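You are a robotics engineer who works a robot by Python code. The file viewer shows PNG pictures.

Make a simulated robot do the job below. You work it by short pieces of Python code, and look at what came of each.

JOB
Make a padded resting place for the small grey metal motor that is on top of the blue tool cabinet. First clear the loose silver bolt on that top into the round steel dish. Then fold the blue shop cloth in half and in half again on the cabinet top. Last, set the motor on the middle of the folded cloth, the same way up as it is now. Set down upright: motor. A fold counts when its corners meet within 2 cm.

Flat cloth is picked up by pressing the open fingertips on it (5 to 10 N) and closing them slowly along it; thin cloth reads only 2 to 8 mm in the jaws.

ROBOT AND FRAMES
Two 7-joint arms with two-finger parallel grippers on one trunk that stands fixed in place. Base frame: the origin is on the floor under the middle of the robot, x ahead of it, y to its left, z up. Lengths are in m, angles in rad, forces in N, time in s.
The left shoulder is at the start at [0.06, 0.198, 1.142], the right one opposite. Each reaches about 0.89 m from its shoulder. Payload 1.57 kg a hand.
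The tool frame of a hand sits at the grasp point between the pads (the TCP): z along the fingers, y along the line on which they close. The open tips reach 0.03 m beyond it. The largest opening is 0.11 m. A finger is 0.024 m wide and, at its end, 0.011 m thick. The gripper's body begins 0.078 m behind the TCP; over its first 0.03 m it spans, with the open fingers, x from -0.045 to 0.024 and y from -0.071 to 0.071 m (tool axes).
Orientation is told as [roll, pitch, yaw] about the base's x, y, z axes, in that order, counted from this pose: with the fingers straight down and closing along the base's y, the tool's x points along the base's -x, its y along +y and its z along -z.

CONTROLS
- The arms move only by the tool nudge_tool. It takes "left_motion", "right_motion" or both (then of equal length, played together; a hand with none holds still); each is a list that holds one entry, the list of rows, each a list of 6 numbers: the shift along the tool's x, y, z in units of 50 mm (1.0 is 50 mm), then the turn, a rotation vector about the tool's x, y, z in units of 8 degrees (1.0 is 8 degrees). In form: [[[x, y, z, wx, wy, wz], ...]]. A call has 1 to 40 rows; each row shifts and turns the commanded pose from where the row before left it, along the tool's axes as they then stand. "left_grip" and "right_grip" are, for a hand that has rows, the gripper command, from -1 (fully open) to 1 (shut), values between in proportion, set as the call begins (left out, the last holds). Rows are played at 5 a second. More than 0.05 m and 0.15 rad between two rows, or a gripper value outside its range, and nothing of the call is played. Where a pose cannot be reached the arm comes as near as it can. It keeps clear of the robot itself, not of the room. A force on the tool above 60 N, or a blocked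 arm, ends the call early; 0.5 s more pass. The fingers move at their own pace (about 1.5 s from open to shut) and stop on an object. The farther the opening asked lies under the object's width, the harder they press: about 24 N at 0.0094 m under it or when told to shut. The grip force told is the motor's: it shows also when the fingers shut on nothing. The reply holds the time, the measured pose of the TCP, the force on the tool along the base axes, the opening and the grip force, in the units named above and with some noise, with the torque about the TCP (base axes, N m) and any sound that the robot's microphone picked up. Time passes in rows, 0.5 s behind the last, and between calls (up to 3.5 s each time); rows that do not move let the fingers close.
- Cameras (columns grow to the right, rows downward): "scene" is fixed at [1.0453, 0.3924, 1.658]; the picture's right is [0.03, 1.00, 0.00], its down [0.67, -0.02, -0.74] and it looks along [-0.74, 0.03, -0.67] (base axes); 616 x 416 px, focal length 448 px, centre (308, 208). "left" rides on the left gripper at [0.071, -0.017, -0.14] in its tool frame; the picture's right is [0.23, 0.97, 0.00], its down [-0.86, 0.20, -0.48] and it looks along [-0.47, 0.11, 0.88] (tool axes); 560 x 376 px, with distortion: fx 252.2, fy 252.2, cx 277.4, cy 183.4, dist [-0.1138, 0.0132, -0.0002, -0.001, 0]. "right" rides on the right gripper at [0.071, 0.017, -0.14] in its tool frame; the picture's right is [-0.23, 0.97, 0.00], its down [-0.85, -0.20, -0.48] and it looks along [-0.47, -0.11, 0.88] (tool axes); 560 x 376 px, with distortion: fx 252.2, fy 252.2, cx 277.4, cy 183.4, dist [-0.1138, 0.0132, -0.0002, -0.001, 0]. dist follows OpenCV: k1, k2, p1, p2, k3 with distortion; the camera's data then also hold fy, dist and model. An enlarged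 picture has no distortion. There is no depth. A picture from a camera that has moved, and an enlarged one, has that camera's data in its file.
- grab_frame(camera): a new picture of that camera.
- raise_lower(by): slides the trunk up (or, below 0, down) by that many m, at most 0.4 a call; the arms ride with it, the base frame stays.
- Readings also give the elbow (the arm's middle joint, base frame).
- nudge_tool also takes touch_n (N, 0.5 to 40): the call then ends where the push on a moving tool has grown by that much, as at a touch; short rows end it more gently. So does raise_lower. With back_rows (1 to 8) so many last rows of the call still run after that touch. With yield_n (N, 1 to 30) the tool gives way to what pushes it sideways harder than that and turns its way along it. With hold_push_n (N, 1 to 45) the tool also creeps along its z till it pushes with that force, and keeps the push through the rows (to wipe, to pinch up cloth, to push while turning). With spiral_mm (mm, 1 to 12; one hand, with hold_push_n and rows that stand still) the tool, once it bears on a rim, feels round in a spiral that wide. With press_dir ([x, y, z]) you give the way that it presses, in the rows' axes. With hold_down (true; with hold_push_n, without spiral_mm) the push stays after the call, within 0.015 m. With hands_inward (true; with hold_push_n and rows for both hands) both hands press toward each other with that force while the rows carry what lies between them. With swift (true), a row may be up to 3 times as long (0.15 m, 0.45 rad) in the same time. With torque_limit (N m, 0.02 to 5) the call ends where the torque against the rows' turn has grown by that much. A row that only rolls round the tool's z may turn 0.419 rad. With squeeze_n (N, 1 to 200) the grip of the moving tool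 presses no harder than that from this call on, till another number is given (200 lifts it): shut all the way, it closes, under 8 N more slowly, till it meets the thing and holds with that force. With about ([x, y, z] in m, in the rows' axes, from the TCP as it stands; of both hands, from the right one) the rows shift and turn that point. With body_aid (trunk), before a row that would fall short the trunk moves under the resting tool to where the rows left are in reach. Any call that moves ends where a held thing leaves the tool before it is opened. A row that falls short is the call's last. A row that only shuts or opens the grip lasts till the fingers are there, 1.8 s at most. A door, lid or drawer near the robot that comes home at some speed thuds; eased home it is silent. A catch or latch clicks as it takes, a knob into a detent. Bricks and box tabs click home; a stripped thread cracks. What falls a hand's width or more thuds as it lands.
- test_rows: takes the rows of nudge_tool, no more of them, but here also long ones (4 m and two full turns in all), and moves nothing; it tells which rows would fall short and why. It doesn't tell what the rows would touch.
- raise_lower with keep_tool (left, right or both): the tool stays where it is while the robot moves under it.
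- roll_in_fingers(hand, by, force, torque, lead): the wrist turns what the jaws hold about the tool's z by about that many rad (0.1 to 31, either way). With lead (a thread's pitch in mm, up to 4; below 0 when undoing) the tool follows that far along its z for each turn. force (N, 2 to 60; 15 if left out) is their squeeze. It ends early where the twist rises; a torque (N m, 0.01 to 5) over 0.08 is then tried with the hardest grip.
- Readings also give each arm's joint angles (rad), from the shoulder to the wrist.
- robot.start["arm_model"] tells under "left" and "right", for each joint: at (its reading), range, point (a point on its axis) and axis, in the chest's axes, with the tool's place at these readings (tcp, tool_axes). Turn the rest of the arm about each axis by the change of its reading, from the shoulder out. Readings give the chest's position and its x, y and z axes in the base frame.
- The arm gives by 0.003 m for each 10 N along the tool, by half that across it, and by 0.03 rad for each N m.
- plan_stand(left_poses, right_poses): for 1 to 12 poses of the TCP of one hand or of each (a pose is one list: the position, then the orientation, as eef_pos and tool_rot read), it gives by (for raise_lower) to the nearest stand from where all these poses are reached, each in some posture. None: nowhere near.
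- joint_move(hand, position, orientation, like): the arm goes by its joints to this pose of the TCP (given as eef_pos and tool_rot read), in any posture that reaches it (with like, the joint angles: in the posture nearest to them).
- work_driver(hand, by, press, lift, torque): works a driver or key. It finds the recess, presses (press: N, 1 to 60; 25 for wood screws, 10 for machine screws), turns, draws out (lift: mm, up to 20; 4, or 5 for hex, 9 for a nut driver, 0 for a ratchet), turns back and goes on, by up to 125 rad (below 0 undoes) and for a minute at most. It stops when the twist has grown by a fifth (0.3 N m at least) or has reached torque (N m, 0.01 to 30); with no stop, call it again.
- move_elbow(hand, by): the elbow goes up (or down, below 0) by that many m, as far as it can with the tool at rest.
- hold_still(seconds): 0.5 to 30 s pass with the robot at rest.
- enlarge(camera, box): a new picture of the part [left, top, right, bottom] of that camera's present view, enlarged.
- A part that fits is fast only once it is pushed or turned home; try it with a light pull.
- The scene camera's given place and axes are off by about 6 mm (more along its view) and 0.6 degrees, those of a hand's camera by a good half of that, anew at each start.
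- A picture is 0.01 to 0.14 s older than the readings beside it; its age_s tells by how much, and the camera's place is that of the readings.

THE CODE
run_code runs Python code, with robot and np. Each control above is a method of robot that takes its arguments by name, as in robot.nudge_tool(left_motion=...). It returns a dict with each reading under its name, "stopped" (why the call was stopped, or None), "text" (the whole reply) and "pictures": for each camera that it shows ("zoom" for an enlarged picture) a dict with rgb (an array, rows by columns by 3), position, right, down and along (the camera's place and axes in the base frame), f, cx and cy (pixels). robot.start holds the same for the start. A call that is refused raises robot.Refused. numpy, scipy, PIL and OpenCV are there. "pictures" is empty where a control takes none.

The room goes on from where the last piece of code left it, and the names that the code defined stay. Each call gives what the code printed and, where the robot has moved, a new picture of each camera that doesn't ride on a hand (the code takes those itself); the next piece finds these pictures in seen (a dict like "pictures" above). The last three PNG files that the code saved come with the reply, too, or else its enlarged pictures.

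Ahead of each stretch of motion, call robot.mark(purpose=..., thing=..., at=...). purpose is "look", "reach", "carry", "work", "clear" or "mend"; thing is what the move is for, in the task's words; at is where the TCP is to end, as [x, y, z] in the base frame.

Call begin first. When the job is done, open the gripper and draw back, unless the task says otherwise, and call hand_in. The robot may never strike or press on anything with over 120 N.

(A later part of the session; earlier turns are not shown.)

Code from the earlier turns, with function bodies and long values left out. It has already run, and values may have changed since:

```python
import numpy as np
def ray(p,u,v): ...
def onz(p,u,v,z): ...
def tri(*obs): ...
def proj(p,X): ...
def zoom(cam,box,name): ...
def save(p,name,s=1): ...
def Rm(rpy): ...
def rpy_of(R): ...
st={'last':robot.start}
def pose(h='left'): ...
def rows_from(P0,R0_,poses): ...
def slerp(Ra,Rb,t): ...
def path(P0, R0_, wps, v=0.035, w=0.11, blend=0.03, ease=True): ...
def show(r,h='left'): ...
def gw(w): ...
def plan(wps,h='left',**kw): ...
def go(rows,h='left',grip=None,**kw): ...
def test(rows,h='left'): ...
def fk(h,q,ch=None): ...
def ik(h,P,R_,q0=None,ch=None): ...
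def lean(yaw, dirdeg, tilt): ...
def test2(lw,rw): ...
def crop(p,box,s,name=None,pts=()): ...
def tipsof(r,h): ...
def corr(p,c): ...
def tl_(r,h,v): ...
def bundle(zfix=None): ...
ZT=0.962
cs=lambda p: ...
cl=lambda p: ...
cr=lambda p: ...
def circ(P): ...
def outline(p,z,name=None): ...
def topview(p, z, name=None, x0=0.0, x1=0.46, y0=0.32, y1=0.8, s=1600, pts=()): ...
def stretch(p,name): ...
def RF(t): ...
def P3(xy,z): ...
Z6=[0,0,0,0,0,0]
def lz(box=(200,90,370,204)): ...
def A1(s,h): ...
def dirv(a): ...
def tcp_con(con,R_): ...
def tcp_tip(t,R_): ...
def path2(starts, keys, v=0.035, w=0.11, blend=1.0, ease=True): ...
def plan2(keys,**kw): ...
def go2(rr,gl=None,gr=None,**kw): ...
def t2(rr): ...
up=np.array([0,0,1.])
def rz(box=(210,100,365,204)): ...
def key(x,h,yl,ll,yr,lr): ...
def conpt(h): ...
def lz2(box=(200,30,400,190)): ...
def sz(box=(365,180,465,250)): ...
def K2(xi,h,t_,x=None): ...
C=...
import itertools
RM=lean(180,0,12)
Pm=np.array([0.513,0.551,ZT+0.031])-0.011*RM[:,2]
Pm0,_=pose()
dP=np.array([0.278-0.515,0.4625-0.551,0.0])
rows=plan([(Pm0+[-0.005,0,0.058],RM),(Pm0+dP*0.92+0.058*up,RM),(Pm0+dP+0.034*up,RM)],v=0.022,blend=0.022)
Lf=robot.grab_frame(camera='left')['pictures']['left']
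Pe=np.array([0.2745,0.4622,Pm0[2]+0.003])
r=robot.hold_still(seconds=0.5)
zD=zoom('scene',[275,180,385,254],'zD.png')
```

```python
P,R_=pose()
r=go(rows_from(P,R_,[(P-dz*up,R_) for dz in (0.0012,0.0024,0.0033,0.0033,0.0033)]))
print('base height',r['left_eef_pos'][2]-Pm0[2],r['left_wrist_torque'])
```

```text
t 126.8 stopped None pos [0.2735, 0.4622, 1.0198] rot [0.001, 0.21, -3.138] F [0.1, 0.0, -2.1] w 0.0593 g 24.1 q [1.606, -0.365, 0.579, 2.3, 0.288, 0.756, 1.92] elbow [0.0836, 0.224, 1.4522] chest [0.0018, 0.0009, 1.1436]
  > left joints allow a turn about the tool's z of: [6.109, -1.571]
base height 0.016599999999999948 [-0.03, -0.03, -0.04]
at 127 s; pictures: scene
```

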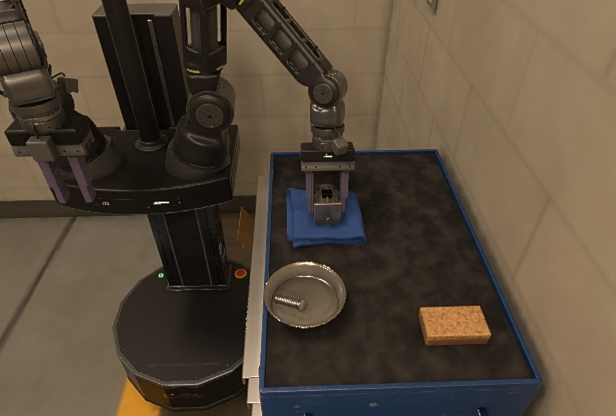

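```python
P,R_=pose();Pe=P+np.array([-0.01,0,0.12])
robot.mark(purpose='clear',thing='grey motor',at=Pe.tolist())
pre=[(P-0.0008*up,R_)]*4
rest=path(P-0.0008*up,R_,[(Pe,R_)],v=0.022)
rows=rows_from(P,R_,pre+rest);t=test(rows)
r=go(rows,grip=gw(0.08))
Lf=robot.grab_frame(camera='left')['pictures']['left'];save(Lf,'l.png',2)
zD=zoom('scene',[275,175,385,249],'zD.png');save(zD,'zD.png',2)
print(proj(cl(Lf),C['c1']))
```

```text
every row is in reach
t 131.7 stopped None pos [0.2644, 0.4628, 1.1368] rot [0.002, 0.207, -3.137] F [0.0, 0.5, 0.7] w 0.0804 g 0.1 q [1.545, -0.56, 0.447, 2.105, 0.293, 1.152, 1.934] elbow [0.0719, 0.1636, 1.4517] chest [0.0018, 0.0007, 1.1436]
  > left joints allow a turn about the tool's z of: [5.934, -1.396]
[348.55094571  77.98952468]
at 132 s; pictures: scene, l.png, zD.png
```

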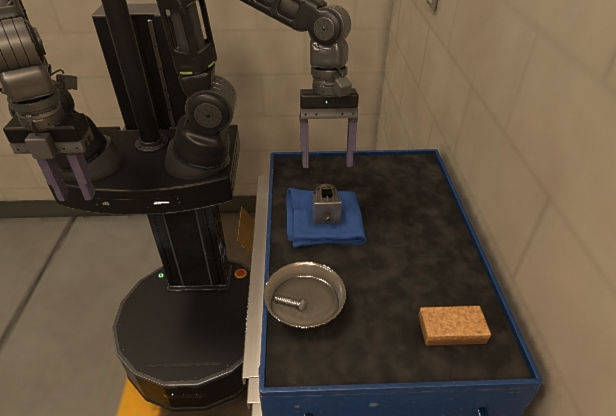

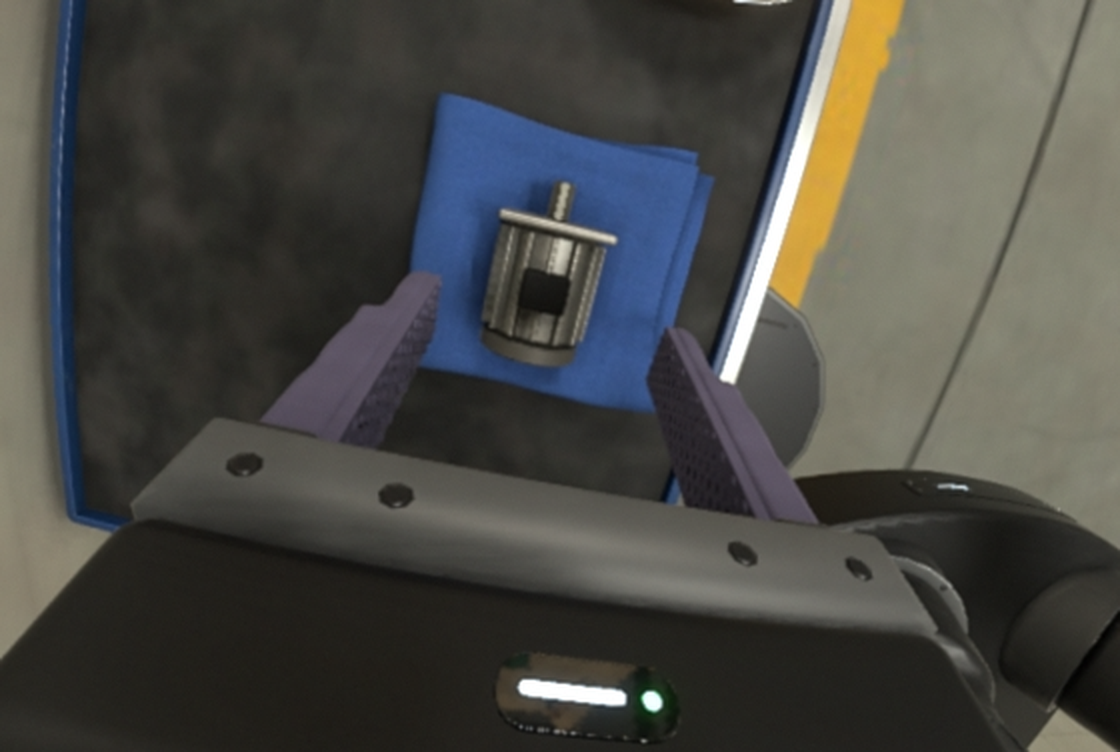

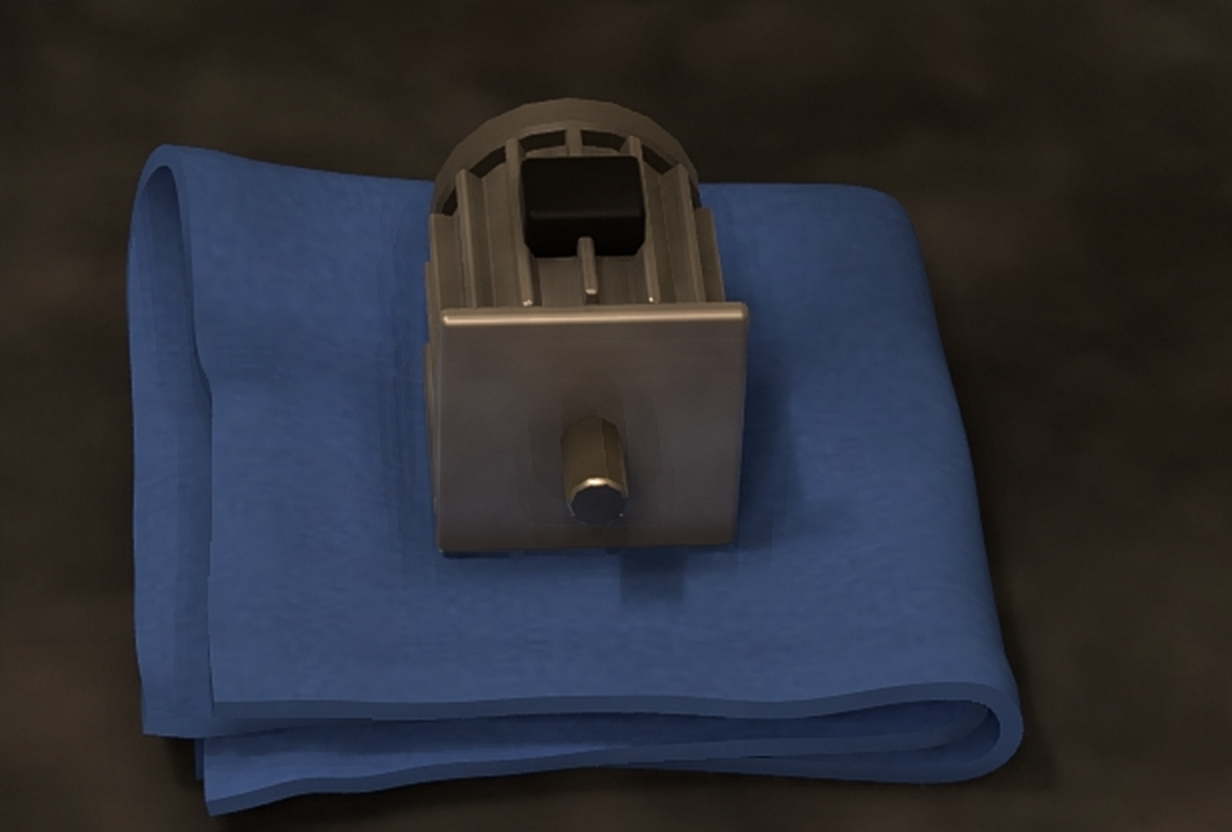

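```python
zl_=zoom('left',[300,50,393,112],'a.png')
zs_=zoom('scene',[275,222,325,256],'b.png')
topview(cl(Lf),ZT+.018,'top.png',x0=0.15,x1=0.40,y0=0.35,y1=0.60,s=3000).shape
print('flange top',tri((cs(zD),443/2,318/2),(cl(Lf),615/2,241/2)),tri((cs(zD),748/2,311/2),(cl(Lf),501/2,214/2)))
print('box',tri((cs(zD),583/2,185/2),(cl(Lf),545/2,291/2)))
```

```text
flange top (array([0.3051057 , 0.43520483, 1.03296142]), [0.0006457616349848898, 0.0006457616349850142]) (array([0.30513435, 0.49327486, 1.03321252]), [0.00016282816412950893, 0.00016282816412957544])
box (array([0.27392316, 0.46398829, 1.03978012]), [0.0006816783062580577, 0.0006816783062581276])
at 132 s; pictures: a.png, b.png, top.png
```

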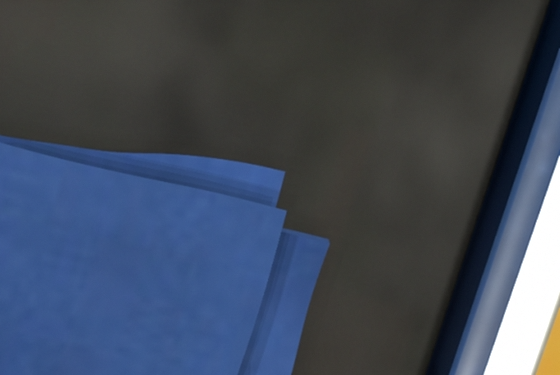

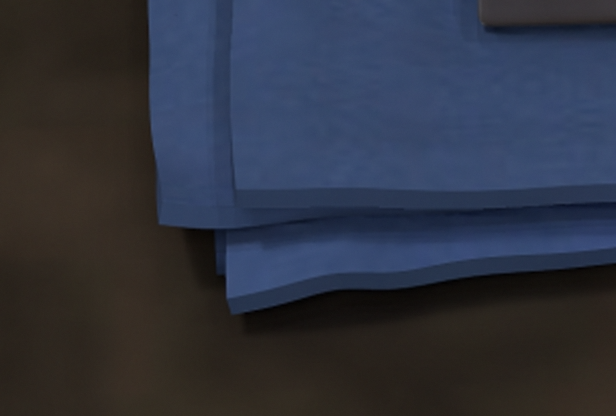

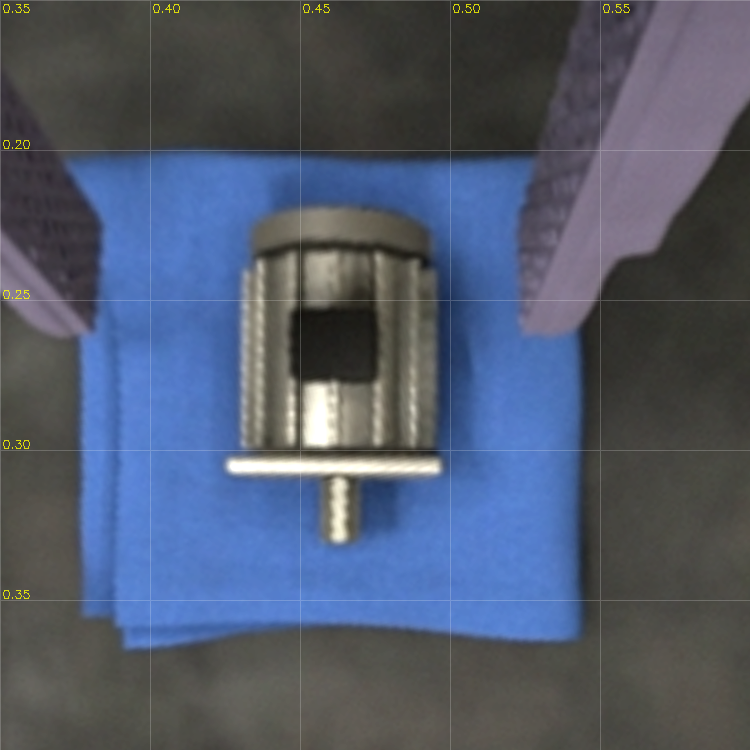

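```python
C2={'c3':tri((cs(zs_),234,190),(cl(zl_),286,211))[0],'c2':tri((cs(zs_),158,211),(cl(zl_),329,240))[0],'c1':tri((cs(zs_),226,299),(cl(zl_),285,172))[0],'c4':onz(cs(zs_),217,274,ZT)+[0,0,.004]}
for k,v in C2.items():print(k,v.round(4))
for a,b in itertools.combinations(C2,2):print(a,b,np.linalg.norm(C2[a]-C2[b]).round(4),np.linalg.norm((C2[a]-C2[b])[:2]).round(4))
z=zoom('scene',[250,150,510,360],'final.png')
```

```text
c3 [0.3578 0.3892 0.9835]
c2 [0.3556 0.3759 0.9765]
c1 [0.3682 0.3872 0.9672]
c4 [0.3568 0.3853 0.966 ]
c3 c2 0.0152 0.0135
c3 c1 0.0194 0.0105
c3 c4 0.018 0.004
c2 c1 0.0193 0.0169
c2 c4 0.0142 0.0095
c1 c4 0.0116 0.0115
at 132 s; pictures: final.png
```

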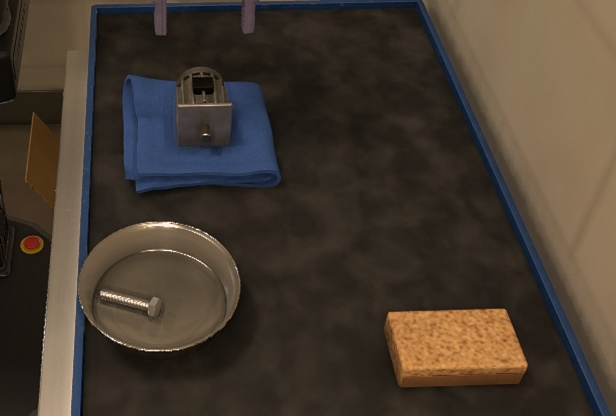

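```python
P,R_=pose();Pe=np.array([0.235,0.475,1.20])
rows=plan([(Pe,R_)],v=0.025);t=test(rows)
if 'every row' in t['text']:
    robot.mark(purpose='clear',thing='grey motor',at=Pe.tolist())
    r=go(rows,grip=-1.0)
z=zoom('scene',[250,150,510,360],'final.png')
z=zoom('scene',[275,175,385,249],'zD.png')
```

```text
every row is in reach
t 133.0 stopped None pos [0.2342, 0.4746, 1.1997] rot [-0.009, 0.208, -3.138] F [-0.2, -0.9, 0.1] w 0.1099 g 0.0 q [1.55, -0.6, 0.34, 1.955, 0.276, 1.351, 1.876] elbow [0.0704, 0.156, 1.4509] chest [0.0016, 0.0007, 1.1433]
  > left joints allow a turn about the tool's z of: [5.585, -1.222]
at 133 s; pictures: scene, final.png, zD.png
```

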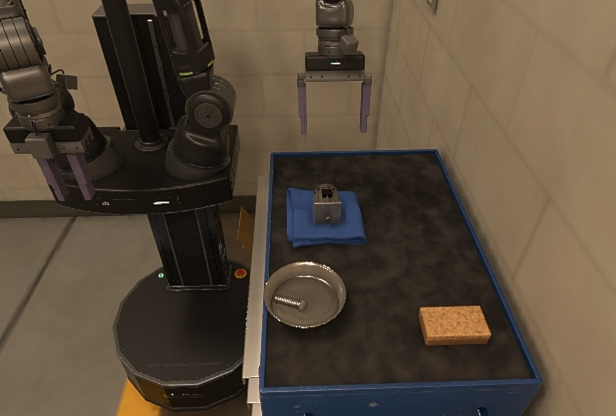

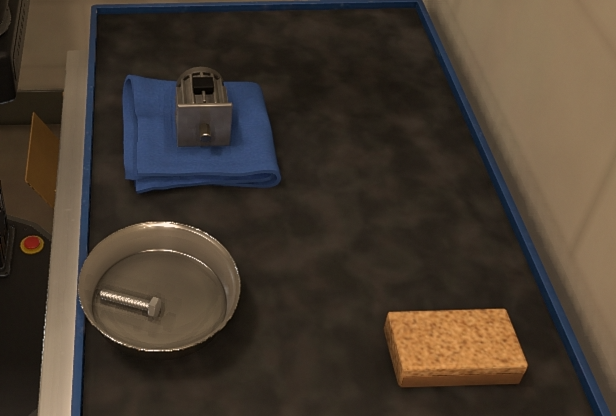

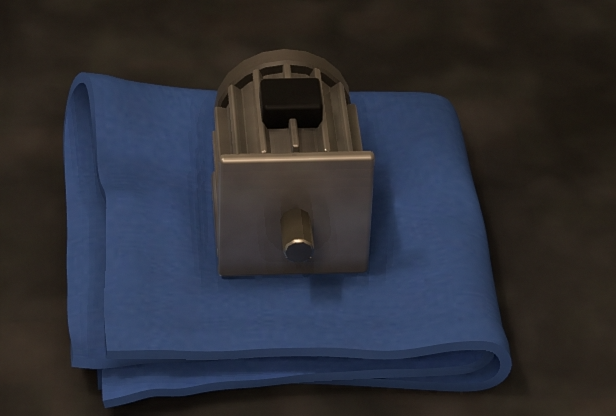

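Request:
hand_in()

```text
Handed in.
```

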